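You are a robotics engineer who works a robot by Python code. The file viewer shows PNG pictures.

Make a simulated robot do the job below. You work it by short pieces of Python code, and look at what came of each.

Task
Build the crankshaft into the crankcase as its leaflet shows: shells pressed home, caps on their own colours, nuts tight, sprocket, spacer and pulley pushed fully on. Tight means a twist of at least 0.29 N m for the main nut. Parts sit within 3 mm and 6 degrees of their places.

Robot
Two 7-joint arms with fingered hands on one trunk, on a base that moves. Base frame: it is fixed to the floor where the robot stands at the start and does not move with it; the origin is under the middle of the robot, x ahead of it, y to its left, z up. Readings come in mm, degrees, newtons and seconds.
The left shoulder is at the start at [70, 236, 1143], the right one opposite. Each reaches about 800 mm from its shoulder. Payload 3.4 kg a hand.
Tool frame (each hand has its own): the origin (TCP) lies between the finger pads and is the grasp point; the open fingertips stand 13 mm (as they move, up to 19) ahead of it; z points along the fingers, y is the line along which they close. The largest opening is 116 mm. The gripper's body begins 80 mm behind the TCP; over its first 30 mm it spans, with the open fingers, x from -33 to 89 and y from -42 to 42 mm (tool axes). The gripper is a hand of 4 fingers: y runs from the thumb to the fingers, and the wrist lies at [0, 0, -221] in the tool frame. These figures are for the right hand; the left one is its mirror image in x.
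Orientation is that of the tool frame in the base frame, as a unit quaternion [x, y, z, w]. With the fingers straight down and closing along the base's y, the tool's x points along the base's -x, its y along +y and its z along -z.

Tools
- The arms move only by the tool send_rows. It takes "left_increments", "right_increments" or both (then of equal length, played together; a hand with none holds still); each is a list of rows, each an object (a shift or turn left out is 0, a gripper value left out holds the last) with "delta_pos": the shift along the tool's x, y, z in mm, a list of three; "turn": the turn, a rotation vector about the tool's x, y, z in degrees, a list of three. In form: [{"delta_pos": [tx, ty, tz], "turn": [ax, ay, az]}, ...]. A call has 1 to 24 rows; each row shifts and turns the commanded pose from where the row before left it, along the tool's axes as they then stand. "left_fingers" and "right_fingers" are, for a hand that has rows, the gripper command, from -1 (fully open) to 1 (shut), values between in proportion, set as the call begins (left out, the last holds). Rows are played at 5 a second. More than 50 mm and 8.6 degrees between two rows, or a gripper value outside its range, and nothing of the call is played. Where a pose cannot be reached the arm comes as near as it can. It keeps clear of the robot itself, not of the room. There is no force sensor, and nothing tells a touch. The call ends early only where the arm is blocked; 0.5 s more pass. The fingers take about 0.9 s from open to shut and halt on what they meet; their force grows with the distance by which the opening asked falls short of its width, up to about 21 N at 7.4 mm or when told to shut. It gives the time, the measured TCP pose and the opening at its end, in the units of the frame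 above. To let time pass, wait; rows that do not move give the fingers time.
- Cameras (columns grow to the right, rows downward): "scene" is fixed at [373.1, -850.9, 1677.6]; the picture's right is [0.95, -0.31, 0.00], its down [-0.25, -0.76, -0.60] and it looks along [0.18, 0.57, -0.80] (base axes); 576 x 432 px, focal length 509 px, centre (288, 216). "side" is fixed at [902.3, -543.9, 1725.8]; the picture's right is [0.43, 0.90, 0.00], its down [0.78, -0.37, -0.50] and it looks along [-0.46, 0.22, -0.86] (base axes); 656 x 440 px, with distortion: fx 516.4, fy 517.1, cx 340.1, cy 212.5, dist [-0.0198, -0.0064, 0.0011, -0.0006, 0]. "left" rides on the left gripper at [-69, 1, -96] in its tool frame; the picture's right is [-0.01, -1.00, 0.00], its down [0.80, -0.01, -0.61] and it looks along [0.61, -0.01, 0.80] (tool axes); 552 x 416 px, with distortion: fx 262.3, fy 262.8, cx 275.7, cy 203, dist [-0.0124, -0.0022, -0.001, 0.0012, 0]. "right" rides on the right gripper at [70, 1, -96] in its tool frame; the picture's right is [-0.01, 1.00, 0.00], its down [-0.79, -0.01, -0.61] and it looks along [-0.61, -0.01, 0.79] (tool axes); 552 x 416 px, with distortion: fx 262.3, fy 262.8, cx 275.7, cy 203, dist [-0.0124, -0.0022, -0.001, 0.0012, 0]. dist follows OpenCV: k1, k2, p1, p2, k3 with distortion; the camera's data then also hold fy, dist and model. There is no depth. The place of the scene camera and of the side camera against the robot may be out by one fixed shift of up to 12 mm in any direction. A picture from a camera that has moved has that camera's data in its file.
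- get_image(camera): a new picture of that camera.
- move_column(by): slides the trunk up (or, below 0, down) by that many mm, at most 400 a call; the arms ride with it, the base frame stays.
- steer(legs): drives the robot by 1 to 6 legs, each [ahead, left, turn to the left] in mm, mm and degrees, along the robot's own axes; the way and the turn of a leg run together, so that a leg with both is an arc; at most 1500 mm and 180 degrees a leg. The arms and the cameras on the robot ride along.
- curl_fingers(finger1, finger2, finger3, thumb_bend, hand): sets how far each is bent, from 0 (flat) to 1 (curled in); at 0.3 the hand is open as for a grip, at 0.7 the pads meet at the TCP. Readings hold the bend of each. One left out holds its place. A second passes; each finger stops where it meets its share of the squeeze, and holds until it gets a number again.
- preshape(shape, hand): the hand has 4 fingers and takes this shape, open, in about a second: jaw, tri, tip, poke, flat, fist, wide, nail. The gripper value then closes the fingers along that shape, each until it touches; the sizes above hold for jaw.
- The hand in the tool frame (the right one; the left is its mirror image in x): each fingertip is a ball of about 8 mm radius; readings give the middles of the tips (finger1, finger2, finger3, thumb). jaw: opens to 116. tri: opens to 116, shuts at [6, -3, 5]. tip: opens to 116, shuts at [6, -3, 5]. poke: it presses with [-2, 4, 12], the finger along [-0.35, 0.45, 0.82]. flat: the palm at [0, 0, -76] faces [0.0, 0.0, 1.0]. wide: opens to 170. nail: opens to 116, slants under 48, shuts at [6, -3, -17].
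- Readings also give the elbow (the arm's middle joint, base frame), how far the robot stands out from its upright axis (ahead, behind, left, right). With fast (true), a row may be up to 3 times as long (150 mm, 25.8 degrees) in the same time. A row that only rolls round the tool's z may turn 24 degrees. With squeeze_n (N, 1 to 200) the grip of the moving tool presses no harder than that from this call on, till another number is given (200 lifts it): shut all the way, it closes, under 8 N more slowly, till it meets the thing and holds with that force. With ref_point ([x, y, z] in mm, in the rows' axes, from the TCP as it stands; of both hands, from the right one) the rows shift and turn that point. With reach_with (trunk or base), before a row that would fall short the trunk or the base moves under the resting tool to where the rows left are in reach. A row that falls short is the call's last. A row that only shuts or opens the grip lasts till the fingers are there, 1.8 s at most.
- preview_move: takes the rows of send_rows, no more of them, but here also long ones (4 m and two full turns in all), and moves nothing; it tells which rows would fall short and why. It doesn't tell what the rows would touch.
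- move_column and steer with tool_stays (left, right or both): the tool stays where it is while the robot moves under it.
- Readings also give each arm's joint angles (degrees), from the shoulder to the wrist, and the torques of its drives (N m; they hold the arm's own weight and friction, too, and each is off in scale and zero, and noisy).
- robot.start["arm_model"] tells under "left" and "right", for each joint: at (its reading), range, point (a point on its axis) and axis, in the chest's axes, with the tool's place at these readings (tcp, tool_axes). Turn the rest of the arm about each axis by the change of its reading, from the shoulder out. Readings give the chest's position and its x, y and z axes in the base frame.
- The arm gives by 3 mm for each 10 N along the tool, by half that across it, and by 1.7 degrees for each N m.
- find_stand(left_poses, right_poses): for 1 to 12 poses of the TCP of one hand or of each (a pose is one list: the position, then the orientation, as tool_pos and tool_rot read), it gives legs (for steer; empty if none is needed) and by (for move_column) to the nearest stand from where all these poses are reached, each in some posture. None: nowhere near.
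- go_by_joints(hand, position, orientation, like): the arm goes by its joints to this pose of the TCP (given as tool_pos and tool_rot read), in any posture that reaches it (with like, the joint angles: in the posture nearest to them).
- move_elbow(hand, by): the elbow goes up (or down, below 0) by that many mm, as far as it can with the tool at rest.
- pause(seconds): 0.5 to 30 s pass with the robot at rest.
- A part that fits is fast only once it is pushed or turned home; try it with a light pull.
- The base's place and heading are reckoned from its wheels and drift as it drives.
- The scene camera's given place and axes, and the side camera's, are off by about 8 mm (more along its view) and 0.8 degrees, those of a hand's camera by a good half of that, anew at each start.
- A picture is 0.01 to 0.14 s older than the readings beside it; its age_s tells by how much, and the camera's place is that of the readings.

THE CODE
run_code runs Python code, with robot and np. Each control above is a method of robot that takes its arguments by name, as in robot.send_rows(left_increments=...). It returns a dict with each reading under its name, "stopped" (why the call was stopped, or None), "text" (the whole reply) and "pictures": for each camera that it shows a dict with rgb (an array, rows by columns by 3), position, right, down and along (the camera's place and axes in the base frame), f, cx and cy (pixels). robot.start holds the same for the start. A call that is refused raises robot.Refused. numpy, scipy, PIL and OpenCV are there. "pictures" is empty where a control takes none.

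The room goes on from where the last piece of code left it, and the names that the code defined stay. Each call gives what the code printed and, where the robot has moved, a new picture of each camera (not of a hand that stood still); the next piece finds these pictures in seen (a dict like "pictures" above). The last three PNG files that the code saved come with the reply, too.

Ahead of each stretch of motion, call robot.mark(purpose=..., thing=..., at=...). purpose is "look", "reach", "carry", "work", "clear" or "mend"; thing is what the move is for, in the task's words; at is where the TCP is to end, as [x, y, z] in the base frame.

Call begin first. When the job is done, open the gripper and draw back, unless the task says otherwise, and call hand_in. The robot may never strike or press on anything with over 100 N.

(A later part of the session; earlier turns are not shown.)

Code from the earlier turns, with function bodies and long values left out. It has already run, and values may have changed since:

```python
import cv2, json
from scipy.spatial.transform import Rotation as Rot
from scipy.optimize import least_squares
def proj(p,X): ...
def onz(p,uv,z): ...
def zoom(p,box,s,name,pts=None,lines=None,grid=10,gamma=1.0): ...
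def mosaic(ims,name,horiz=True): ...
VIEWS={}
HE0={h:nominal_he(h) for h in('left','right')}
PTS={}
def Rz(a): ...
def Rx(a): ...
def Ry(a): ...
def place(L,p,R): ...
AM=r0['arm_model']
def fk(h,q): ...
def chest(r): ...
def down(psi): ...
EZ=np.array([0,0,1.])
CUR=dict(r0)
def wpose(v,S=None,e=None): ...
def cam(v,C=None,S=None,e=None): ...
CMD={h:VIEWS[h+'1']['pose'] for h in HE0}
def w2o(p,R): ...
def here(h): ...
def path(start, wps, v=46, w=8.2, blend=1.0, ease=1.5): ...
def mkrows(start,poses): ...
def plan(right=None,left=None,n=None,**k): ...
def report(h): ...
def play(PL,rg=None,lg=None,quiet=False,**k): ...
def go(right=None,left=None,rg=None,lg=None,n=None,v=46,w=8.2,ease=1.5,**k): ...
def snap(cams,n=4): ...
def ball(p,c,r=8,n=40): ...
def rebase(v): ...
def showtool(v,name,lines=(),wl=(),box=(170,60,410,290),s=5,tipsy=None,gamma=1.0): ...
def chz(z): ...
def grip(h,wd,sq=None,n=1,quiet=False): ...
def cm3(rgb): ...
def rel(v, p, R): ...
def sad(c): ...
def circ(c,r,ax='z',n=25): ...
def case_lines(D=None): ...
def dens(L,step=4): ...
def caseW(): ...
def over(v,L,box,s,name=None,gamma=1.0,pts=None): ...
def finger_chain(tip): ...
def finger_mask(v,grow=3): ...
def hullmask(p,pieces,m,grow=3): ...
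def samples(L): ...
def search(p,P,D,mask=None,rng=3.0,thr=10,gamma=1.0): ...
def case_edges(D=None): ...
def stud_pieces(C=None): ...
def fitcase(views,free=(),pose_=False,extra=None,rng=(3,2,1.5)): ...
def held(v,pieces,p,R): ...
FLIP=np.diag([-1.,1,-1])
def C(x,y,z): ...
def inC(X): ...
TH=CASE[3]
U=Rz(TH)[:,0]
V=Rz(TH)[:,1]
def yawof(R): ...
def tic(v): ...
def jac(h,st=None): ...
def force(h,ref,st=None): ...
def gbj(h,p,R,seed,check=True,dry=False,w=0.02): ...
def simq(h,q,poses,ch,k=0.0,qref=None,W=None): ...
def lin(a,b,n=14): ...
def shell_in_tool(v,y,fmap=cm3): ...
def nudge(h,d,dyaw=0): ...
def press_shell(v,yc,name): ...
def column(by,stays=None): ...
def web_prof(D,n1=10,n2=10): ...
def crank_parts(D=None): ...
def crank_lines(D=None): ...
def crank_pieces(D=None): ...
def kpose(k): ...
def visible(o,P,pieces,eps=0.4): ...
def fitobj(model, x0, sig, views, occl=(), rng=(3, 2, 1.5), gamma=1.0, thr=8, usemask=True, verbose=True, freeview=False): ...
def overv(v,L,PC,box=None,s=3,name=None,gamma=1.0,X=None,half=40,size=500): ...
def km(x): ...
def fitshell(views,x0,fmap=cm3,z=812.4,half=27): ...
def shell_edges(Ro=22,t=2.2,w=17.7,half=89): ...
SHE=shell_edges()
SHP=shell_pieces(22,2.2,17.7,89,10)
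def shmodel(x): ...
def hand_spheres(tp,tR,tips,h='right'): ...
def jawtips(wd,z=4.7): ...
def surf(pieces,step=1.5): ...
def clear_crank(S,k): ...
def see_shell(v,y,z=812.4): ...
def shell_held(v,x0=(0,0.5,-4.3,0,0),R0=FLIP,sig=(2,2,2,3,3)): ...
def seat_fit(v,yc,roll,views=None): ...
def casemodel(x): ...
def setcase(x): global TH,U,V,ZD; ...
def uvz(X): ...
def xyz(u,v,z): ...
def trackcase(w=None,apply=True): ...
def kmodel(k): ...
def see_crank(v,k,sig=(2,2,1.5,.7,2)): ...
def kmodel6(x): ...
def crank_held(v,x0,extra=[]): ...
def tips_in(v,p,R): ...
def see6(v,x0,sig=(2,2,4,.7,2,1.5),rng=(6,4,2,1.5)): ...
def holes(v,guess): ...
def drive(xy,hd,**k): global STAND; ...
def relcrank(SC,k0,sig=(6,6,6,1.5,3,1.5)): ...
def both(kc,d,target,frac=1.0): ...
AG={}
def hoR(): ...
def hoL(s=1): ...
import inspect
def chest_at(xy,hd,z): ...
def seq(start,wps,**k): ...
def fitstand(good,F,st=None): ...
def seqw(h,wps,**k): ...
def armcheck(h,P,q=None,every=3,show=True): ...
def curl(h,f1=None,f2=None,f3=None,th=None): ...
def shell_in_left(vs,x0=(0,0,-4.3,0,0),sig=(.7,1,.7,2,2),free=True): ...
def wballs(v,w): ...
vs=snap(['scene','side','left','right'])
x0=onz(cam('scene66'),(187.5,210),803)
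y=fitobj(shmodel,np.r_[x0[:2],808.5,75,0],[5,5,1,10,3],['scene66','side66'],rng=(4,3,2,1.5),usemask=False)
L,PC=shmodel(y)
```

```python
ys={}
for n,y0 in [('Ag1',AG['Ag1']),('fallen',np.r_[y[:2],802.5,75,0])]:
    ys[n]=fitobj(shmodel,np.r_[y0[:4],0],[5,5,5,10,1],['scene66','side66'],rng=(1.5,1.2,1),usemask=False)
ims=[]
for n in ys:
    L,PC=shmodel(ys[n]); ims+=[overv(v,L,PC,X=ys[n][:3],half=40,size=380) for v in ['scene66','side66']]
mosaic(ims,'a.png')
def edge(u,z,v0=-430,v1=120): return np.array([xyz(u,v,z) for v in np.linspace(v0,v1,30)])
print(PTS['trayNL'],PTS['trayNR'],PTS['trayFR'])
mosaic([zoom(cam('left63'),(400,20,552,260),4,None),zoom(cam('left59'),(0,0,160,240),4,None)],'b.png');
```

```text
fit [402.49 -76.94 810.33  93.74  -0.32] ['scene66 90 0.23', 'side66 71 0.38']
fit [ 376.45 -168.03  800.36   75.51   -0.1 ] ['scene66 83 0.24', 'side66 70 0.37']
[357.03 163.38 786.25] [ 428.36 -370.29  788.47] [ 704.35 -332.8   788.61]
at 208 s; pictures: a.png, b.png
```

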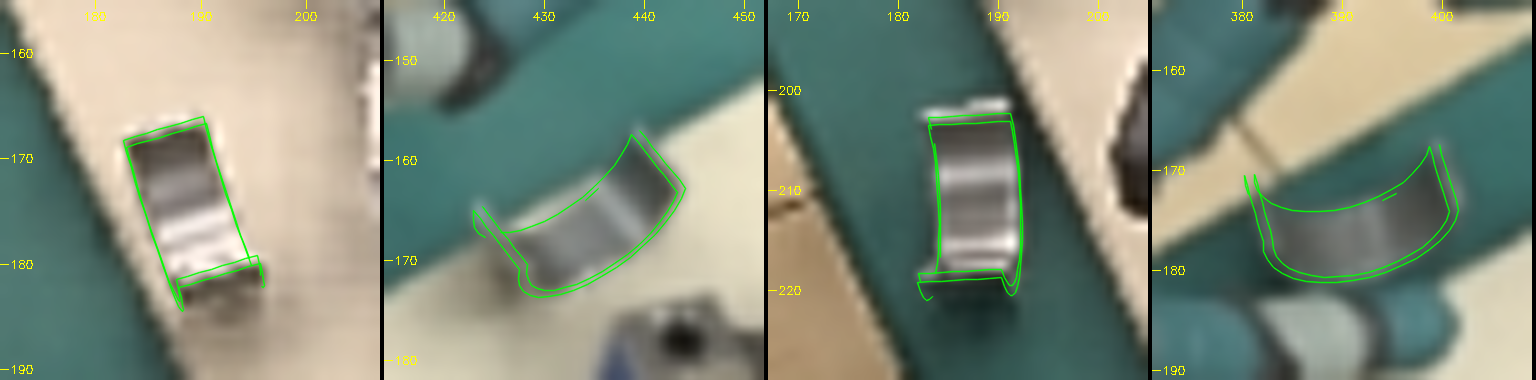

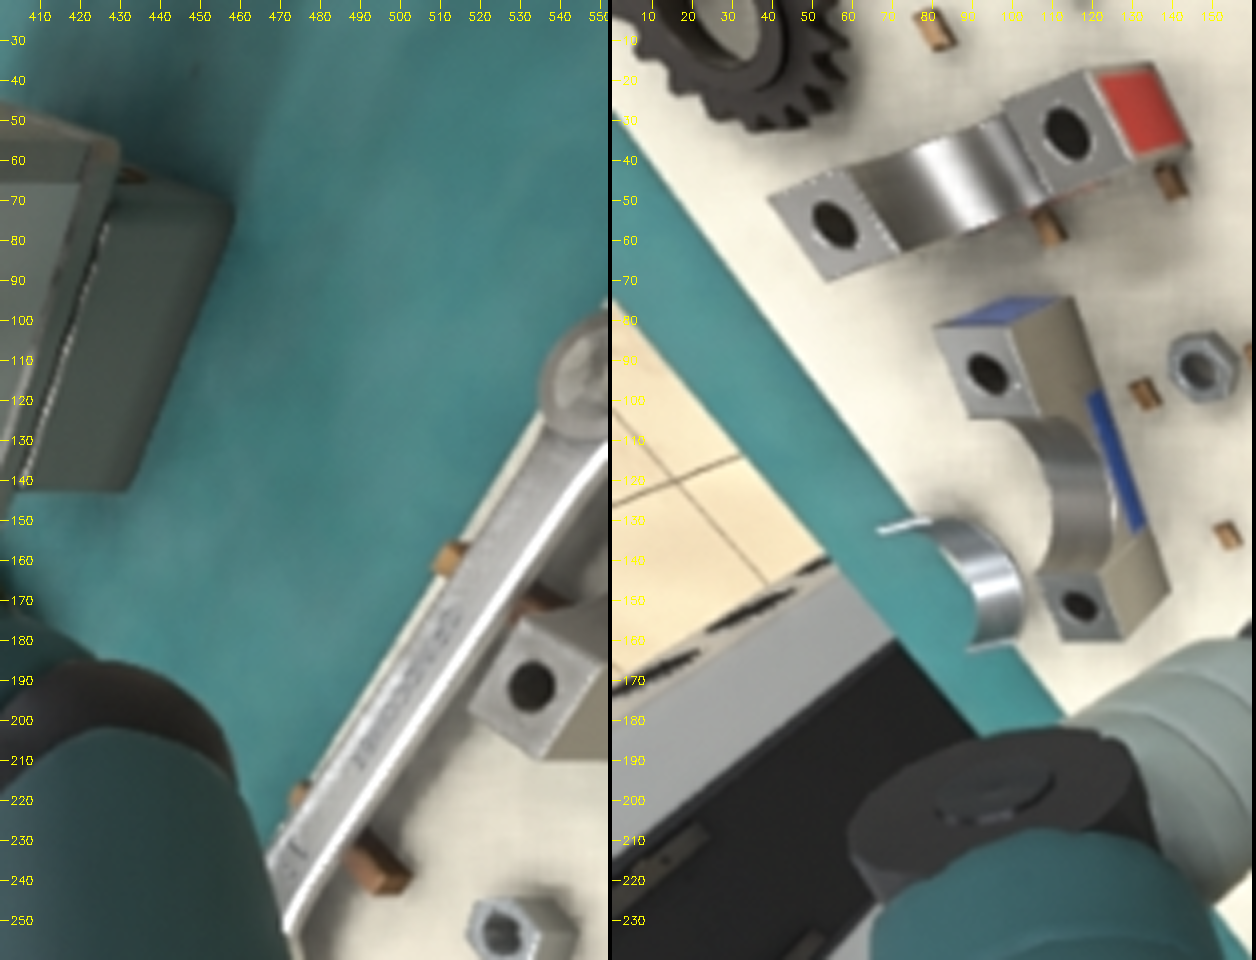

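```python
AG['Ag3']=np.r_[ys['fallen'][:2]+[0.4,-0.6],802.4,75.4,0]
HO=xyz(500,-270,1030)
def hoR2(): return np.c_[-EZ,-U,V]
def pickL(y,dz,psi=None):
    R=down(y[3]+90 if psi is None else psi); return y[:3]-R@[19,0,4.7-5]+[0,0,dz],R
rebase('left66'); rebase('right66')
p,R=here('left'); pf,Rf=pickL(AG['Ag3'],0); ph,_=pickL(AG['Ag3'],55)
PLl=seqw('left',[(p+V*30,R),(ph+[0,0,40],Rf),(ph,Rf),(pf,Rf)]); Q=armcheck('left',PLl)
def seq2(st,wps,**k):
    f,N=path(w2o(*st),[w2o(w[0],w[1])+tuple(w[2:]) for w in wps],**k); return [f((i+1)/N) for i in range(N)]
Q=armcheck('left',seq2((pf,Rf),[(ph,Rf),(HO-U*19,hoL(1))]),q=Q[-1])
print('right'); p,R=here('right')
Q=armcheck('right',seqw('right',[(p-V*45,R),(HO-V*70,hoR2())]))
Q=armcheck('right',seq2((HO,hoR2()),[(HO-V*50,hoR2()),(C(0,0,140),down(TH)),(C(0,0,45),down(TH))]),q=Q[-1])
```

```text
0 [ 32  62 -70 118 -16  38  64] elbow [ 236  184 1137] wrist [ 419  -38 1037] tcp [ 420 -260 1036]
3 [ 47  70 -80 125 -41  34  86] elbow [ 237  202 1181] wrist [ 412  -27 1080] tcp [ 402 -235 1006]
6 [ 63  68 -93 133 -83  39 126] elbow [ 261  197 1199] wrist [ 396  -65 1120] tcp [ 379 -227  970]
9 [  69   56  -98  137 -110   59  154] elbow [ 311  165 1191] wrist [ 371 -129 1136] tcp [ 357 -218  934]
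12 [  70   37 -105  133 -121   80  169] elbow [ 367   96 1170] wrist [ 338 -202 1114] tcp [ 336 -209  893]
15 [  61   31 -113  120 -132   73  167] elbow [ 360   76 1131] wrist [ 334 -209 1024] tcp [ 334 -209  802]
0 [  63   32 -112  122 -131   75  168] elbow [ 362   79 1137] wrist [ 334 -209 1039] tcp [ 334 -209  818]
3 [  68   47 -103  131 -118   63  158] elbow [ 337  136 1174] wrist [ 371 -158 1101] tcp [ 361 -220  888]
6 [ 65  59 -96 126 -92  42 133] elbow [ 296  174 1186] wrist [ 417  -94 1103] tcp [ 400 -236  934]
9 [ 52  60 -82 117 -53  36  98] elbow [ 274  179 1163] wrist [ 452  -53 1076] tcp [ 439 -252  980]
12 [ 36  53 -66 105 -26  42  74] elbow [ 265  157 1115] wrist [ 477  -47 1035] tcp [ 477 -268 1025]
13 [ 34  52 -64 104 -24  43  73] elbow [ 264  153 1109] wrist [ 479  -49 1030] tcp [ 481 -270 1030]
right
0 [ 14  55 -46 114 -34  45  78] elbow [ 223 -730 1096] wrist [ 444 -528 1035] tcp [ 442 -307 1036]
3 [ 11  55 -39 111 -34  51  61] elbow [ 214 -734 1098] wrist [ 455 -559 1034] tcp [ 454 -338 1035]
6 [ 10  51 -35 107 -39  54  42] elbow [ 216 -721 1082] wrist [ 471 -560 1033] tcp [ 469 -339 1033]
9 [ 10  46 -32 104 -44  58  22] elbow [ 220 -706 1068] wrist [ 486 -561 1031] tcp [ 484 -339 1032]
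12 [ 11  42 -28 100 -48  62   2] elbow [ 225 -690 1056] wrist [ 500 -561 1030] tcp [ 499 -340 1030]
13 [ 11  41 -28 100 -48  62  -1] elbow [ 226 -688 1055] wrist [ 502 -561 1030] tcp [ 501 -340 1030]
0 [ 15  35 -34 100 -54  56   2] elbow [ 241 -664 1042] wrist [ 502 -506 1030] tcp [ 500 -285 1030]
3 [  6  55 -26 113 -52  48  16] elbow [ 203 -736 1097] wrist [ 466 -584 1071] tcp [ 498 -369 1031]
6 [ -3  82 -19 125 -49  33  37] elbow [ 186 -789 1212] wrist [ 431 -625 1133] tcp [ 495 -438 1033]
9 [ -3 111 -20 130 -38  24  52] elbow [ 193 -777 1349] wrist [ 419 -647 1191] tcp [ 492 -508 1035]
12 [ -8 133 -18 127 -34  27  69] elbow [ 211 -726 1434] wrist [ 432 -657 1235] tcp [ 488 -577 1037]
15 [-16 147 -16 119 -30  36  84] elbow [ 249 -673 1469] wrist [ 466 -669 1255] tcp [ 484 -644 1036]
18 [-35 147 -13 112 -38  30  94] elbow [ 311 -671 1431] wrist [ 483 -673 1179] tcp [ 483 -671  958]
19 [-38 147 -12 112 -38  28  95] elbow [ 320 -671 1423] wrist [ 483 -673 1165] tcp [ 483 -672  944]
at 208 s; pictures: none, as the robot has not moved
```

```python
def simcycle(h,wpl,dz=0,q=None,st=None,show=True):
    ch=chest(CUR); ch=(ch[0]+[0,0,dz],ch[1]); q=np.array(CUR[h+'_joint angles']) if q is None else q
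    st=st or here(h); lo,hi=np.array(AM[h]['range']).T; out=[]
    for wps in wpl:
        s=seq2(st,wps); Q=np.array(simq(h,q,s,ch)); q=Q[-1]; st=wps[-1][:2]
        a,b,Jl=fk(h,q); err=np.linalg.norm(ch[0]+ch[1]@a-s[-1][0]); m=np.minimum(Q-lo,hi-Q).min(0)
        el=np.array([uvz(ch[0]+ch[1]@fk(h,x)[2][3][0]) for x in Q])
        if show: print('  ',len(s),q.round().astype(int),'margin J%d %.0f'%(m.argmin()+1,m.min()),'step %.0f'%np.abs(np.diff(Q,axis=0)).max() if len(Q)>1 else '','err %.0f'%err,'elbow',el[-1].round().astype(int),'minz %.0f'%el[:,2].min())
    return q
for dz in (0,80,140):
    print('dz',dz); p,R=here('right'); HOt=xyz(500,-270,1020)
    cyc=[[(HOt,hoR2())],[(HOt-V*40,hoR2()),(C(0,0,105),down(TH))],[(C(0,0,45),down(TH))],[(C(0,0,105),down(TH)),(HOt-V*60,hoR2())]]
    simcycle('right',[[(p-V*45,R),(HOt-V*60,hoR2())]]+cyc*2,dz)
    p,R=here('left')
    for psi,s in((165.4,1),(-14.6,-1)):
        R_=down(psi); pf=AG['Ag3'][:3]-R_@[19*s,0,0]
        print(' left',psi); simcycle('left',[[(p+V*30,R),(pf+[0,0,95],R_),(pf,R_)],[(pf+[0,0,55],R_),(HOt-U*19,hoL(s))]],dz)
```

```text
dz 0
   14 [ 11  39 -30  98 -49  62  -2] margin J4 30 step 7 err 0 elbow [ 232 -682 1050] minz 1050
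   3 [ 15  33 -36  99 -55  55   2] margin J4 45 step 4 err 0 elbow [ 248 -654 1037] minz 1037
   18 [-23 138 -10 114 -52  43 104] margin J2 9 step 9 err 0 elbow [ 268 -704 1434] minz 1039
   3 [-36 138  -7 112 -56  35 107] margin J2 9 step 7 err 0 elbow [ 304 -703 1406] minz 1406
   18 [ 15  43 -35  98 -44  58  -5] margin J2 9 step 11 err 0 elbow [ 241 -694 1063] minz 1063
   3 [ 19  37 -41  99 -49  52  -2] margin J4 45 step 4 err 0 elbow [ 258 -666 1049] minz 1049
   18 [-20 114   1 114 -76  63 116] margin J4 15 step 12 err 0 elbow [ 231 -769 1355] minz 1052
   3 [-35 115   6 112 -80  54 118] margin J4 30 step 8 err 0 elbow [ 257 -765 1340] minz 1340
   18 [ 19  47 -42  98 -38  56  -9] margin J4 16 step 13 err 0 elbow [ 250 -705 1077] minz 1077
 left 165.4
   16 [  61   31 -113  120 -132   73  167] margin J7 3 step 15 err 0 elbow [ 355   77 1131] minz 1131
   14 [ 33  51 -64 102 -24  44  71] margin J7 4 step 14 err 0 elbow [ 258  150 1105] minz 1105
 left -14.6
   25 [-29 -11 -27 120 -22 -97  84] margin J4 0 step 14 err 0 elbow [  41 -118 1015] minz 1013
   14 [   3  -23   17  102   69 -111   98] margin J2 0 step 11 err 6 elbow [ 190 -147 1006] minz 1003
dz 80
   14 [ 11  33 -33  83 -50  67 -14] margin J4 45 step 7 err 0 elbow [ 234 -654 1111] minz 1111
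   3 [ 13  27 -37  83 -54  61 -12] margin J6 49 step 3 err 0 elbow [ 244 -626 1101] minz 1101
   18 [  18   78  -32  110 -105   81  117] margin J4 22 step 14 err 0 elbow [ 212 -784 1282] minz 1103
   3 [  15   72  -36  104 -112   76  115] margin J4 35 step 4 err 0 elbow [ 215 -775 1251] minz 1251
   18 [ 12  34 -35  83 -48  66 -15] margin J4 23 step 15 err 0 elbow [ 237 -658 1115] minz 1115
   3 [ 14  28 -39  83 -52  60 -13] margin J6 50 step 3 err 0 elbow [ 247 -630 1104] minz 1104
   18 [  21   79  -36  110 -105   80  117] margin J4 22 step 14 err 0 elbow [ 213 -785 1286] minz 1106
   3 [  18   73  -39  104 -111   75  116] margin J4 35 step 4 err 0 elbow [ 217 -776 1256] minz 1256
   18 [ 13  35 -37  83 -46  65 -16] margin J4 23 step 15 err 0 elbow [ 240 -662 1119] minz 1119
 left 165.4
   16 [  55   26 -118  104 -137   63  166] margin J7 4 step 18 err 0 elbow [ 348   53 1182] minz 1180
   14 [ 30  43 -67  87 -22  51  60] margin J7 5 step 17 err 0 elbow [ 259  121 1155] minz 1155
 left -14.6
   25 [-30 -18 -18 104 -24 -80  79] margin J2 4 step 10 err 0 elbow [  45 -144 1102] minz 1102
   14 [   5  -23   24   87   63 -111   81] margin J2 0 step 9 err 8 elbow [ 197 -144 1086] minz 1083
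dz 140
   14 [ 14  27 -35  67 -50  73 -24] margin J6 42 step 8 err 0 elbow [ 246 -626 1162] minz 1162
   3 [ 15  21 -38  67 -53  66 -23] margin J2 44 step 3 err 0 elbow [ 253 -598 1153] minz 1153
   18 [  23   75  -45  104 -110   73  116] margin J4 30 step 16 err 0 elbow [ 221 -778 1324] minz 1155
   3 [  21   68  -49   96 -115   68  114] margin J4 42 step 5 err 0 elbow [ 228 -764 1292] minz 1292
   18 [ 14  27 -36  67 -49  72 -25] margin J4 30 step 16 err 0 elbow [ 248 -628 1163] minz 1163
   3 [ 16  21 -39  67 -52  66 -24] margin J2 44 step 3 err 0 elbow [ 254 -600 1155] minz 1155
   18 [  24   75  -47  104 -109   72  117] margin J4 30 step 16 err 0 elbow [ 222 -778 1326] minz 1156
   3 [  22   68  -50   96 -115   67  115] margin J4 42 step 5 err 0 elbow [ 229 -765 1295] minz 1295
   18 [ 15  28 -37  67 -47  72 -25] margin J4 30 step 17 err 0 elbow [ 249 -630 1164] minz 1164
 left 165.4
   16 [  52   19 -124   90 -137   53  167] margin J7 3 step 24 err 0 elbow [ 345   23 1223] minz 1212
   14 [ 28  35 -69  71 -21  58  53] margin J7 4 step 23 err 0 elbow [ 265   90 1193] minz 1193
 left -14.6
   25 [-26 -21 -10  90 -26 -68  77] margin J2 0 step 9 err 0 elbow [  65 -156 1160] minz 1160
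   14 [  10  -23   32   71   55 -110   68] margin J2 0 step 9 err 2 elbow [ 217 -140 1150] minz 1143
at 208 s; pictures: none, as the robot has not moved
```

```python
HO=xyz(500,-270,1020)
pf,Rf=pickL(AG['Ag3'],0)
robot.mark(purpose='mend',thing='silver shell that fell on the bench',at=pf.tolist())
column(80,'both')
for hh in HE0: report(hh)
pl,Rl=here('left'); pr,Rr=here('right')
PL=plan(left=[(pl+V*30,Rl),(pf+[0,0,95],Rf),(pf+[0,0,40],Rf)],right=[(pr-V*45,Rr),(HO-V*60,hoR2())])
r=robot.preview_move(left_increments=mkrows(CMD['left'],PL['left']),right_increments=mkrows(CMD['right'],PL['right'])); print(r['text'])
```

```text
left t 210.0 w [ 451.69 -214.69 1037.  ] meas-cmd [-0.74  1.71 -0.  ] [ 0.02 -0.05  0.03] grip 12.7 
   q [27.3, 52.8, -72.9, 103.2, -15.7, 42.3, 52.8] tq [3.91, 4.22, 3.66, 6.01, 0.46, 0.29, 0.02] chest z 1342.0
right t 210.0 w [ 475.24 -234.79 1035.9 ] meas-cmd [-0.7  -1.88  0.05] [0.07 0.06 0.03] grip 2.5 
   q [11.2, 44.6, -48.9, 99.7, -37.2, 49.4, 68.9] tq [6.4, 4.24, 3.51, 5.02, 0.65, 0.23, 0.06] chest z 1342.0
every row is in reach
left fingertips at the last pose, as now bent (base frame): [[335.0, -172.0, 838.0], [372.0, -181.0, 838.0], [379.0, -154.0, 838.0], [342.0, -144.0, 837.0]]
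right fingertips at the last pose, as now bent (base frame): [[526.0, -257.0, 1002.0], [456.0, -277.0, 1040.0], [622.0, -252.0, 1040.0], [543.0, -255.0, 1002.0]]
at 210 s; pictures: scene, side
```

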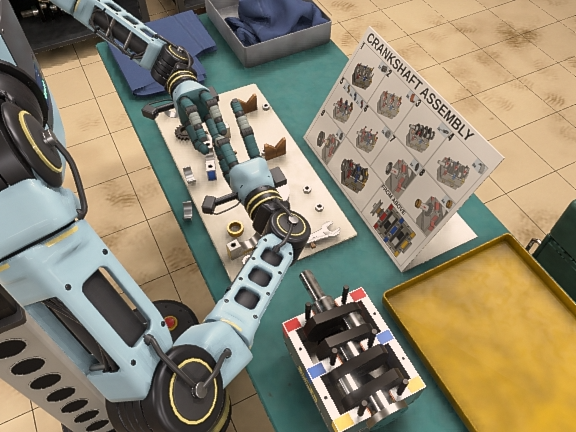

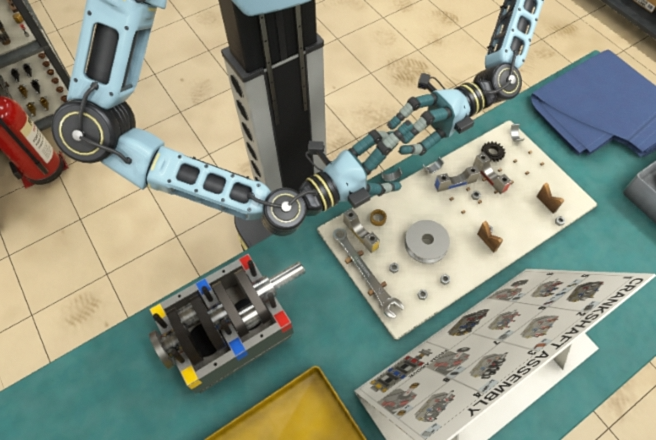

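```python
play(PL,rg=26,lg=58,squeeze_n=15); print(CUR['right_fingertips'],CUR['left_fingertips'])
v=snap(['left'])[0]; y,d=see_shell(v,AG['Ag3'],z=802.4)
L,PC=shmodel(y); showtool(v,'a.png',wl=L,box=(170,90,390,270),s=4);
```

```text
right t 213.6 w [ 538.48 -263.   1021.7 ] meas-cmd [-0.28 -0.21  1.7 ] [ 0.12 -0.11  0.29] grip 27.7 
   q [10.8, 33.1, -32.5, 83.9, -49.9, 66.8, -14.0] tq [7.32, 3.98, 3.55, 5.21, 0.75, 0.12, -0.03] chest z 1339.5
left t 213.6 w [ 357.82 -164.89  844.6 ] meas-cmd [-0.64 -1.06  2.5 ] [0.01 0.11 0.09] grip 57.8 
   q [56.6, 29.9, -114.1, 113.5, -136.1, 69.5, 166.3] tq [4.65, -0.06, 3.52, 4.59, -0.14, -0.09, -0.04] chest z 1339.5
[[19.8, 20.9, 3.4], [-18.9, 21.5, 3.6], [-19.1, -20.9, 5.0], [19.1, -21.4, 4.0]] [[-19.3, 37.5, 4.8], [18.6, 37.8, 4.9], [19.0, -36.8, 4.9], [-19.4, -36.2, 4.4]]
views ['left67']
fit [ 375.73 -167.87  802.39   77.31   -0.5 ] ['left67 75 0.21']
shell in tool [17.7  -1.03 41.9 ] dyaw -88.2
at 214 s; pictures: scene, right, left, side, a.png
```

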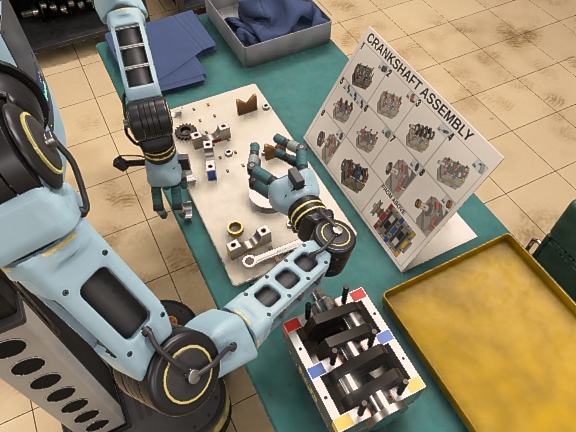

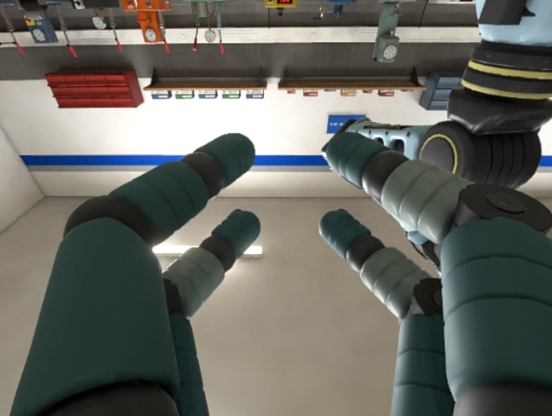

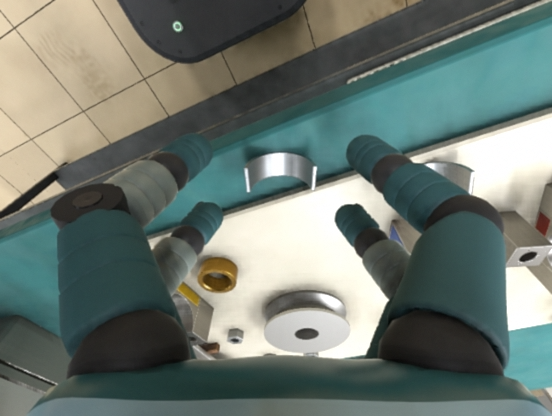

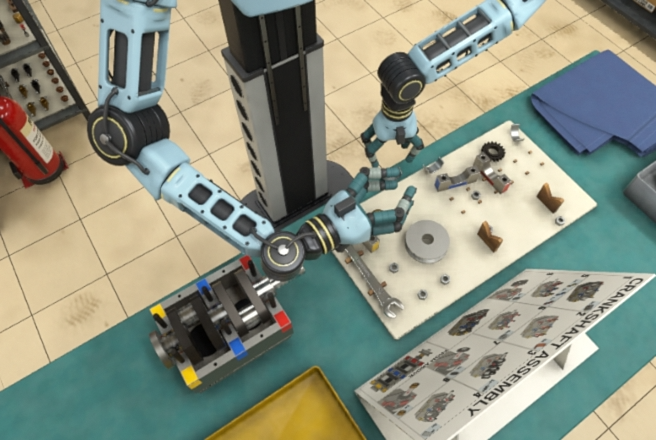

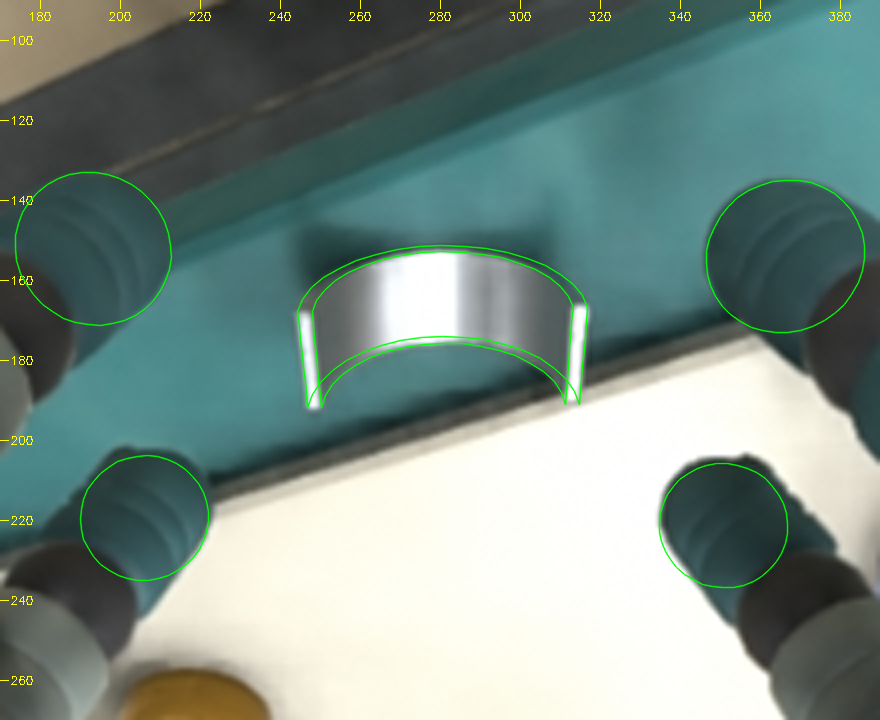

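```python
p,R=nudge('left',d-[19,0,-0.6],1.3)
go(left=[(p+[0,0,15],R,30),(p,R,12)],ease=1)
v=snap(['left'])[0]; y,d=see_shell(v,y,z=802.4)
if abs(d[0]-19)<2 and abs(d[1])<2 and abs(d[2]+0.6)<2:
    grip('left',38,sq=5,n=2)
    v=snap(['left'])[0]; y,d=see_shell(v,y,z=802.4)
L,PC=shmodel(y); showtool(v,'a.png',wl=L,box=(170,110,390,290),s=4);
```

```text
left t 214.9 w [ 358.33 -164.    801.4 ] meas-cmd [ 0.88 -1.47  1.8 ] [ 0.01  0.11 -0.17] grip 57.8 
   q [49.4, 28.4, -112.1, 104.7, -140.0, 65.9, 163.4] tq [4.33, -1.52, 3.28, 4.75, -0.13, -0.05, 0.02] chest z 1339.8
views ['left68']
fit [ 375.05 -167.97  802.27   78.04    0.01] ['left68 63 0.28']
shell in tool [17.59  0.64 -1.22] dyaw -88.5
left t 216.6 w [ 358.23 -164.1   801.4 ] meas-cmd [ 0.78 -1.57  1.8 ] [ 0.01  0.11 -0.17] grip 38.0 
   q [49.4, 28.4, -112.1, 104.7, -140.0, 65.9, 163.5] tq [4.64, -0.67, 3.28, 5.28, -0.06, -0.05, 0.0] chest z 1339.8
   tips [[-19.3, 26.8, 5.1], [18.9, 29.5, 4.9], [19.0, -28.7, 4.7], [-19.8, -26.8, 4.9]]
views ['left69']
fit [ 375.04 -167.8   802.4    77.71    0.14] ['left69 42 0.21']
shell in tool [17.59  0.31 -1.29] dyaw -88.8
at 217 s; pictures: scene, left, side, a.png
```

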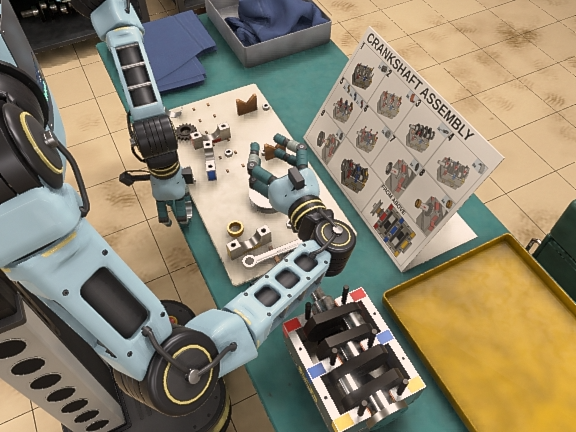

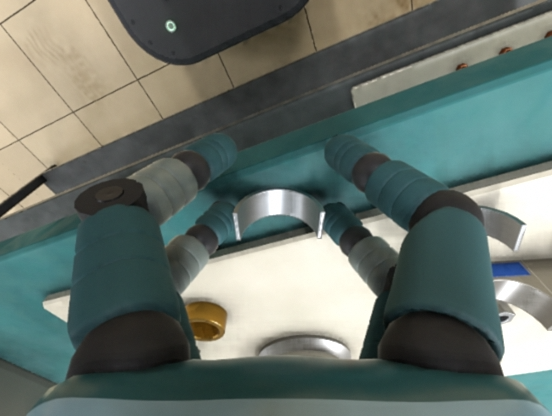

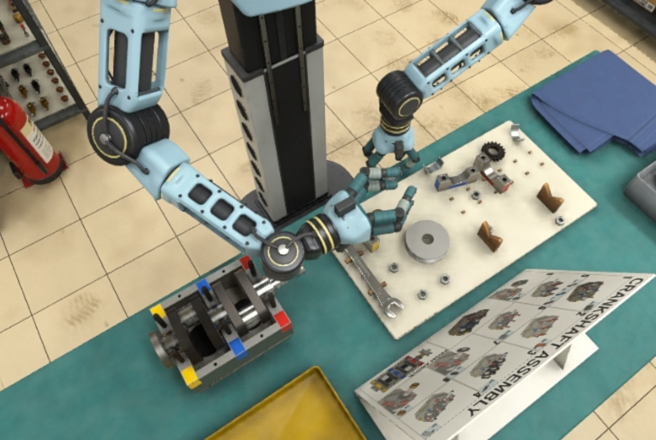

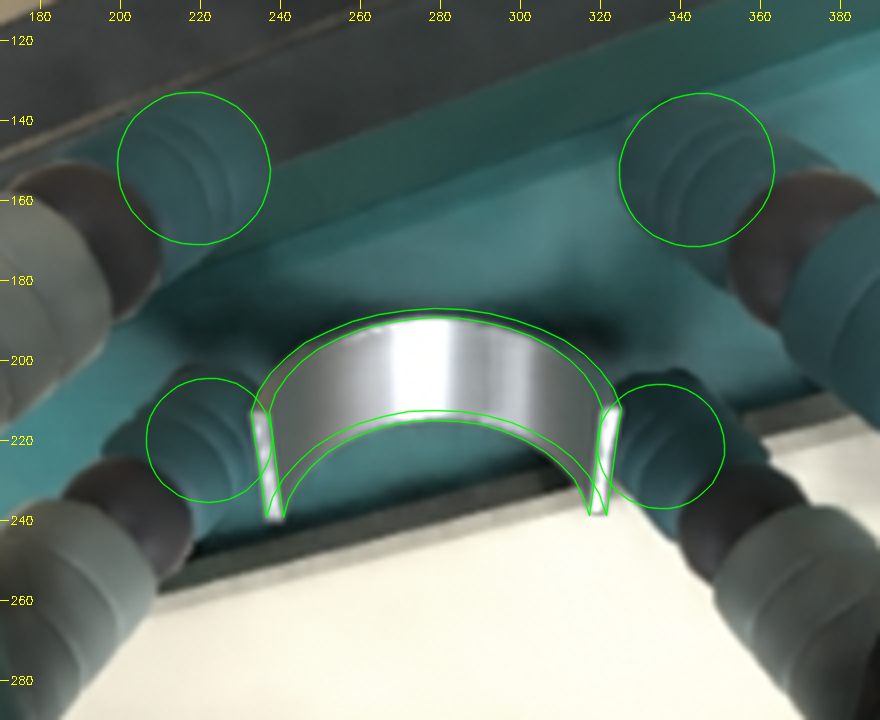

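```python
HL=HO-U*18+V*12
robot.mark(purpose='carry',thing='silver shell',at=HL.tolist())
p,R=here('left')
go(left=[(p+[0,0,15],R,15),(p+[0,0,60]+U*10,R,35),(HL,hoL(1))]); print(CUR['left_fingertips'])
vs=snap(['left','right'])
RDIA=FLIP@Rz(90)
def shell_dia(vs,x0=(17.6,0.3,-1.3,0,0,0),sig=(1.5,.7,1.5,3,3,8),views=None,rng=(4,3,2,1.5)):
    def pz(x):
        tp,tR=wpose(vs[0]); return tp+tR@x[:3],tR@RDIA@Rz(x[3])@Ry(x[4])@Rx(x[5])
    def m(x): 
        p,R=pz(x); return place(SHE,p,R),place(SHP,p,R)
    x=fitobj(m,x0,sig,views or vs[:1],rng=rng); return (x,)+pz(x)
x,sp,sR=shell_dia(vs); L,PC=place(SHE,sp,sR),place(SHP,sp,sR)
tp,tR=wpose(vs[1]); print('in right tool',tR.T@(sp-tp),Rot.from_matrix(tR.T@sR).as_rotvec(degrees=True))
mosaic([showtool(vs[0],None,wl=L,box=(190,110,370,290),s=4),showtool(vs[1],None,wl=L,box=(190,50,370,230),s=4)],'a.png');
```

```text
left t 220.4 w [ 510.38 -192.54 1018.8 ] meas-cmd [-0.79  1.37 -1.2 ] [ 0.02 -0.32 -0.11] grip 37.7 
   q [27.3, 44.3, -64.1, 87.3, -23.5, 52.8, 60.5] tq [5.14, 2.91, 4.4, 5.14, 0.82, 0.32, -0.01] chest z 1339.8
[[-19.3, 26.8, 5.1], [18.7, 27.4, 5.6], [17.9, -26.9, 4.9], [-19.8, -26.8, 4.9]]
views ['left70', 'right70']
fit [17.65  0.42 -1.31  1.13  6.01 -0.51] ['left70 39 0.16']
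in right tool [ 1.9   1.34 73.83] [   9.29    1.24 -178.72]
at 220 s; pictures: scene, right, left, side, a.png
```

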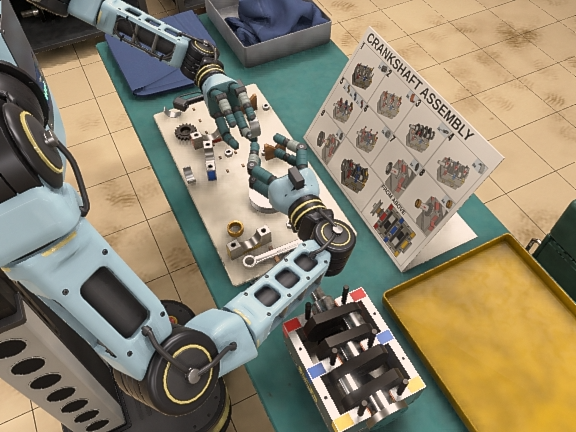

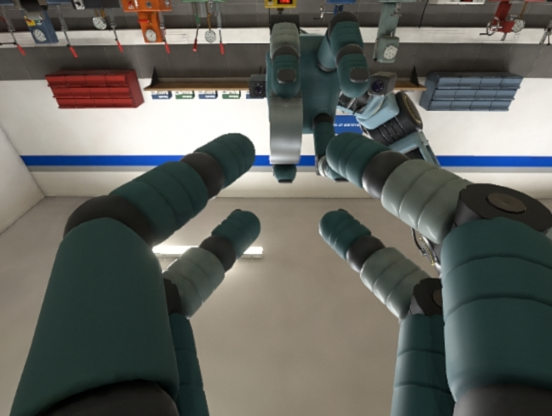

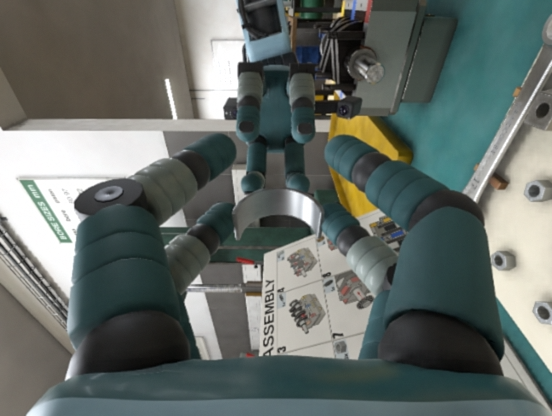

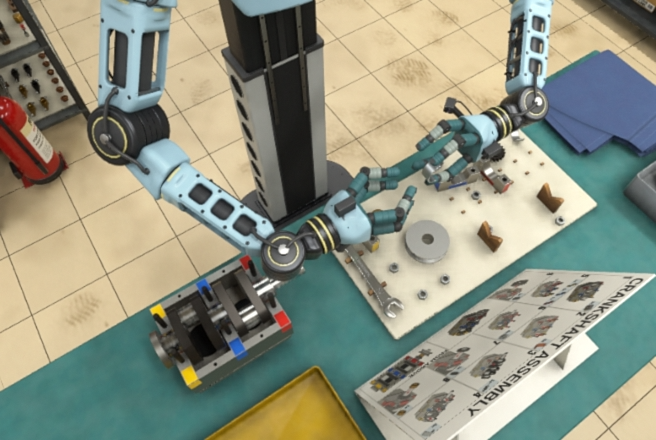

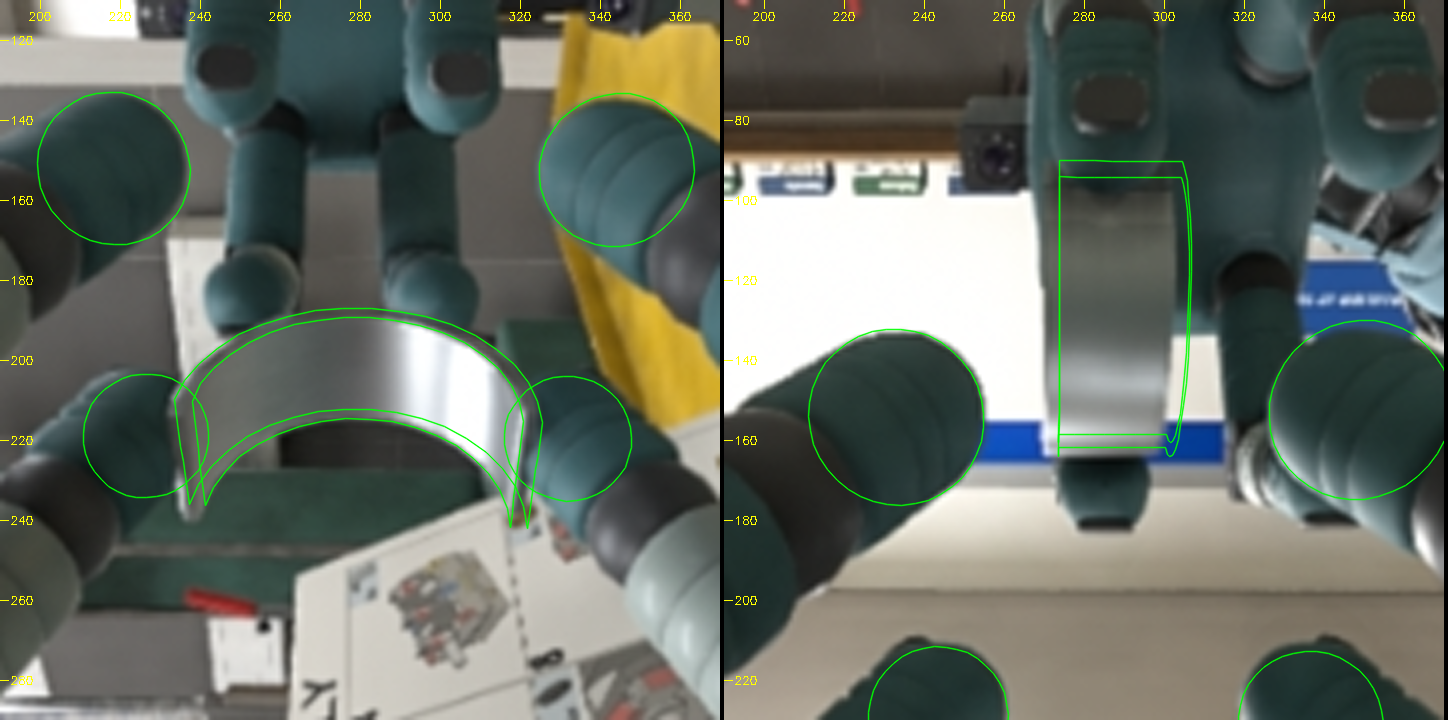

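```python
def sil_lines(p,R,c,Ro=22,w=17.7):
    # outline lines of the shell's outer cylinder seen from c
    q=R.T@(c-p); d=np.hypot(q[0],q[2]); a0=np.arctan2(q[2],q[0]); da=np.arccos(Ro/d); L=[]
    for a in(a0-da,a0+da):
        if np.sin(a)<-0.05: L.append(np.array([[Ro*np.cos(a),yy,Ro*np.sin(a)] for yy in np.linspace(-w/2+1,w/2-1,9)])@R.T+p)
    return L
def relfit(vs,x0,sig=(1.5,1.5,1.5,2,1.5,2),rng=(4,3,2,1.5),e0=None,balls=True):
    # x: shell pose in the right tool; e: error of the left camera's pose
    vl,vr=vs; tp,tR=wpose(vr); x0=np.array(x0,float); z=np.r_[x0,np.zeros(6) if e0 is None else e0]
    tips=np.array(VIEWS[vr]['tips']); tips=np.c_[np.sign(tips[:,0])*19,np.sign(tips[:,1])*np.abs(tips[:,1]).mean(),np.full(4,tips[:,2].mean())]
    def pz(z): return tp+tR@z[:3],tR@Rx(z[3])@Ry(z[4])@Rz(z[5])
    def geo(z,v,fix):
        p,R=pz(z); c=cam(v,e=z[6:]) if v==vl else cam(v)
        L=place(SHE,p,R)+sil_lines(*fix,c['position']) if False else place(SHE,p,R)
        S=[(l-fix[0])@fix[1]@R.T+p for l in sil_lines(*fix,cam(v)['position'])]
        B=[ball(c,tp+tR@t) for t in tips] if v==vl and balls else []
        return c,L+S,B
    for rg in rng:
        fix=pz(z); M={}
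        occ=[np.array(s[:3])+s[3]*0.97*ICO for v in vs for s in hand_spheres(*wpose(v,e=z[6:] if v==vl else None),VIEWS[v]['tips'] if v==vl else tips)[::2]]
        for v in vs:
            c,L,B=geo(z,v,fix); P,D=samples(L+B); vi=np.where(visible(c['position'],P,place(SHP,*fix)+occ))[0]
            i,u,n=search(c,P[vi],D[vi],finger_mask(v,2),rg,8,0.7); M[v]=(vi[i],u,n)
        def res(z):
            o=[]
            for v,(i,u,n) in M.items():
                c,L,B=geo(z,v,fix); P,_=samples(L+B); o.append(((proj(c,P[i])-u)*n).sum(1)/0.6)
            return np.concatenate(o+[(z[:6]-x0)/sig,z[6:]/[1.2,1.2,1.2,.2,.2,.2]])
        z=least_squares(res,z,loss='cauchy').x
    print('shell in right tool',z[:6],'left cam err',z[6:],[len(M[v][0]) for v in vs])
    ims=[]
    for v in vs:
        c,L,B=geo(z,v,pz(z)); u=proj(c,pz(z)[0]-pz(z)[1][:,2]*10)[0]; ims.append(zoom(c,(u[0]-80,u[1]-80,u[0]+80,u[1]+80),4.5,None,lines=[proj(c,l) for l in L+B],pts=None,gamma=0.7,grid=20))
        f=lambda a:(int((a[0]-max(0,int(u[0]-80)))*4.5),int((a[1]-max(0,int(u[1]-80)))*4.5))
        for a in M[v][1]: cv2.circle(ims[-1],f(a),1,(255,0,255),-1)
    mosaic(ims,'a.png'); return z
from scipy.spatial import ConvexHull
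_g=(1+5**.5)/2; ICO=np.array([[0,a,b*_g] for a in(1,-1) for b in(1,-1)]); ICO=np.concatenate([np.roll(ICO,k,1) for k in range(3)]+[np.array([[a,b,c] for a in(1,-1) for b in(1,-1) for c in(1,-1)])]); ICO=ICO/np.linalg.norm(ICO,axis=1,keepdims=True)
z=relfit(vs,[1.9,-0.5,73.8,0,0,0])
```

```text
shell in right tool [ 1.33 -0.35 74.93 -0.6  -0.12  2.32] left cam err [-1.06  4.66  0.14  0.17 -0.01 -0.14] [147, 66]
at 220 s; pictures: a.png
```

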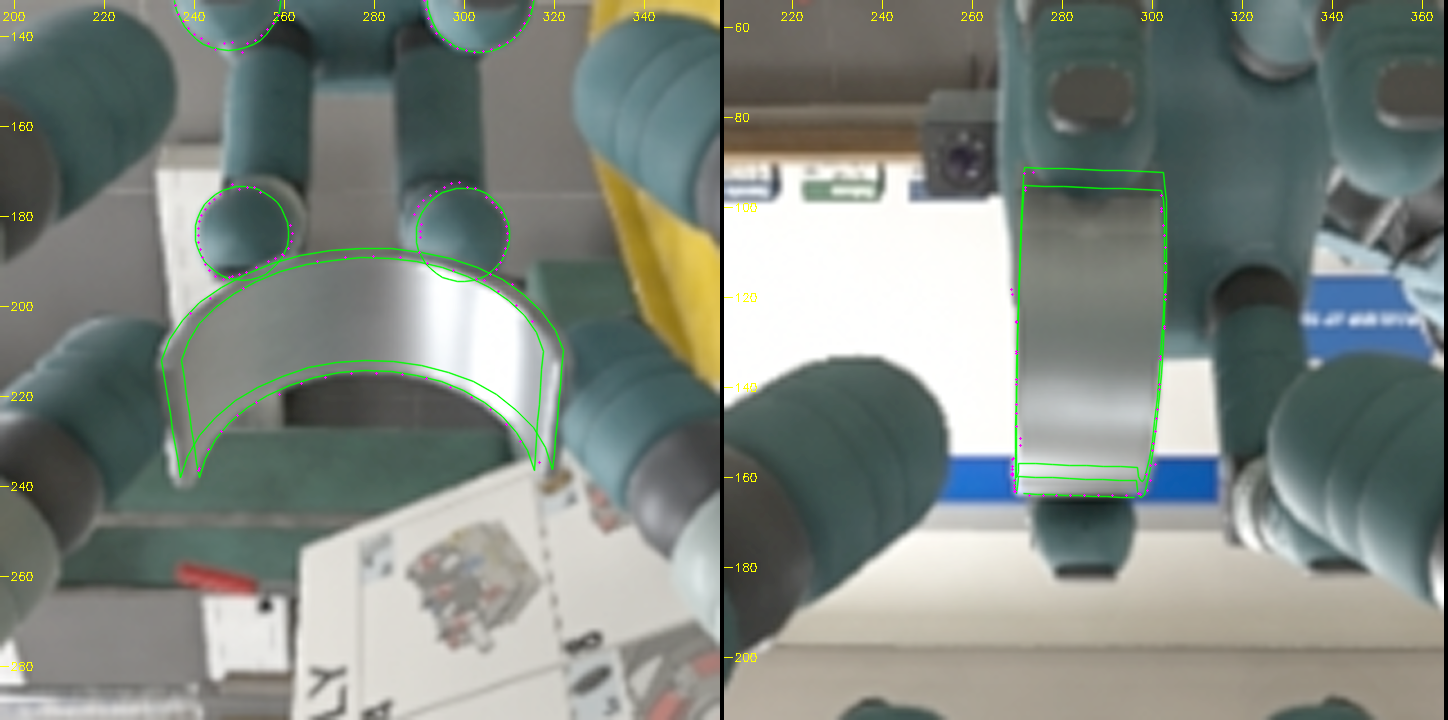

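```python
def nudge6(h,d,rv=(0,0,0)):
    p,R=here(h); return p+R@np.array(d,float),R@Rot.from_rotvec(rv,degrees=True).as_matrix()
p,R=nudge6('right',[1.3,-0.8,53],[0,0,1.6])
robot.mark(purpose='reach',thing='silver shell',at=(p+V*8).tolist())
go(right=[(p,R,25)],rg=23.5,ease=1,squeeze_n=15); print(CUR['right_fingertips'],CUR['left_fingertips'],CUR['left_grip_width'])
vs=snap(['left','right'])
z=relfit(vs,[0,0.3,21.5,0,0,0],e0=[-.5,2,0,0,0,0],rng=(3,2,1.5,1.2))
```

```text
right t 221.9 w [ 532.6  -206.52 1020.1 ] meas-cmd [0.2  3.66 1.4 ] [ 0.1  -0.5   0.11] grip 21.6 
   q [13.3, 27.5, -37.2, 83.3, -53.5, 61.1, -11.5] tq [8.02, 1.5, 3.03, 5.66, 0.76, 0.13, 0.04] chest z 1340.1
[[18.9, 19.6, 5.1], [-19.0, 19.3, 5.5], [-19.1, -19.3, 4.6], [19.6, -18.9, 5.6]] [[-19.3, 26.8, 5.1], [19.1, 26.8, 4.2], [18.9, -26.8, 3.4], [-19.8, -26.8, 4.9]] 38.1
views ['left71', 'right71']
shell in right tool [-0.84 -0.19 19.92  1.1   4.37  0.32] left cam err [-0.27  4.54  0.33 -1.11 -0.14 -2.53] [111, 64]
at 222 s; pictures: scene, right, side, a.png
```

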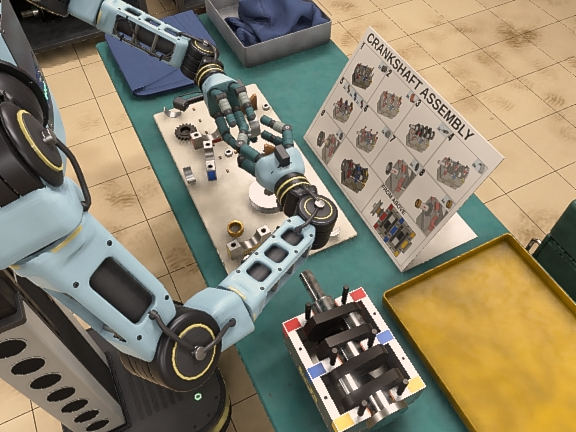

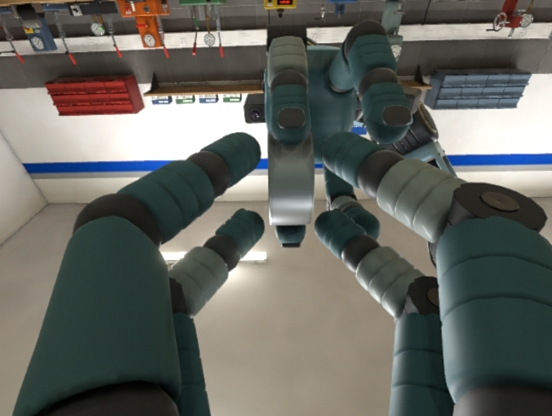

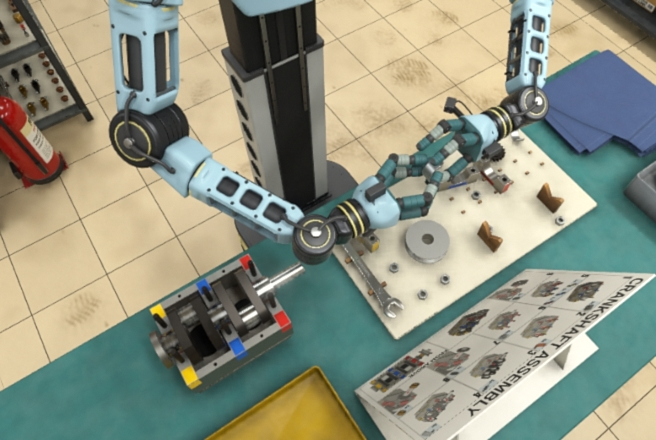

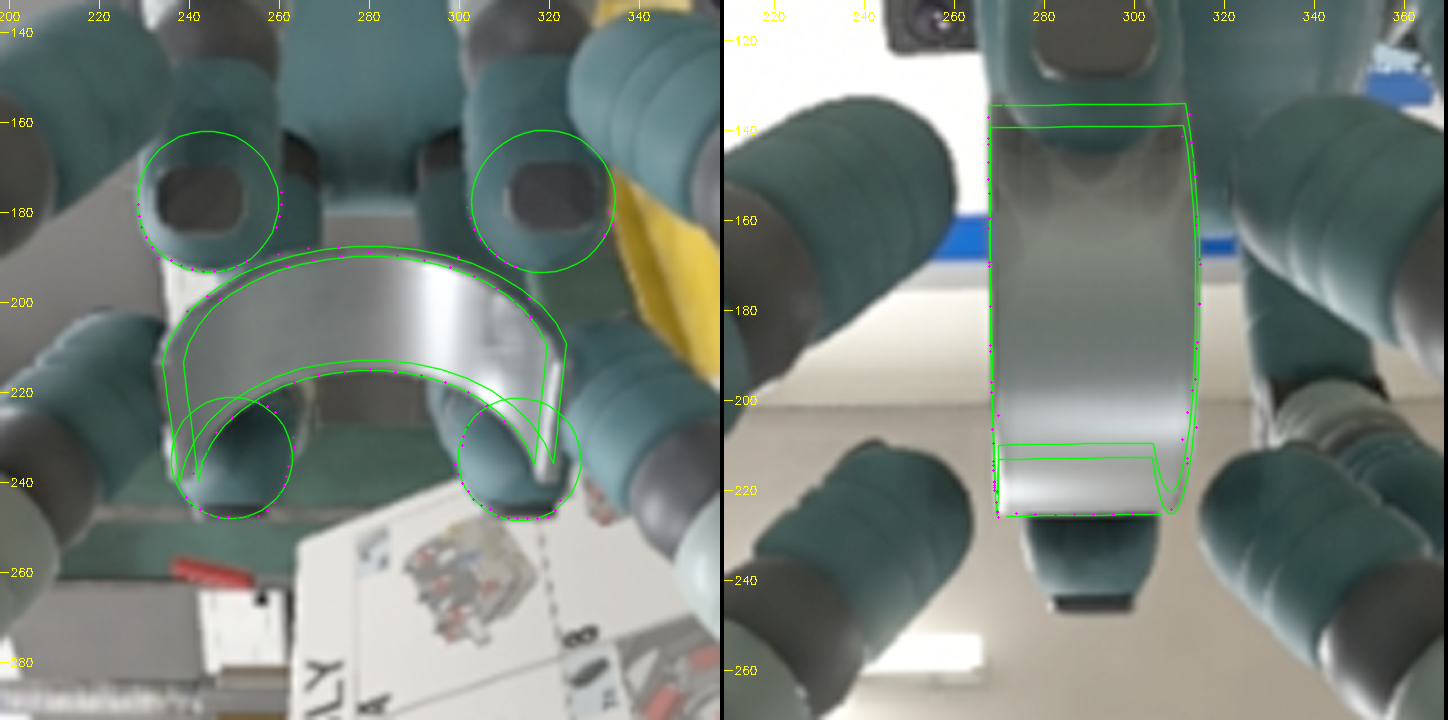

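```python
src=inspect.getsource(relfit)
src=src.replace("o.append(((proj(c,P[i])-u)*n).sum(1)/0.6)","r_=((proj(c,P[i])-u)*n).sum(1)/0.6; o.append(0.5*np.sign(r_)*np.sqrt(np.log1p(r_**2)))").replace("least_squares(res,z,loss='cauchy')","least_squares(res,z)")
src=src.replace("for t in tips] if v==vl and balls","for t in tips if np.linalg.norm(tp+tR@t-c['position'])<np.linalg.norm(tp+tR@(t*[1,-1,1])-c['position'])] if v==vl and balls")
exec(src)
z=relfit(vs,[0,0.3,20,0,0,0],sig=(3,3,3,2,1.5,2),e0=[0,0,0,0,0,0],rng=(4,3,2,1.5))
x,sp,sR=shell_dia(vs,sig=(1.5,.7,1.5,2,1,3)); tp,tR=wpose(vs[1]); print('by readings',tR.T@(sp-tp))
```

```text
shell in right tool [-0.63 -0.14 19.9   0.81  0.    0.34] left cam err [ 1.51  1.22 -0.05  0.01 -0.01 -0.02] [54, 62]
fit [17.66  0.21 -1.66  1.47  0.   -0.38] ['left71 35 0.20']
by readings [-0.63  1.83 19.37]
at 222 s; pictures: a.png
```

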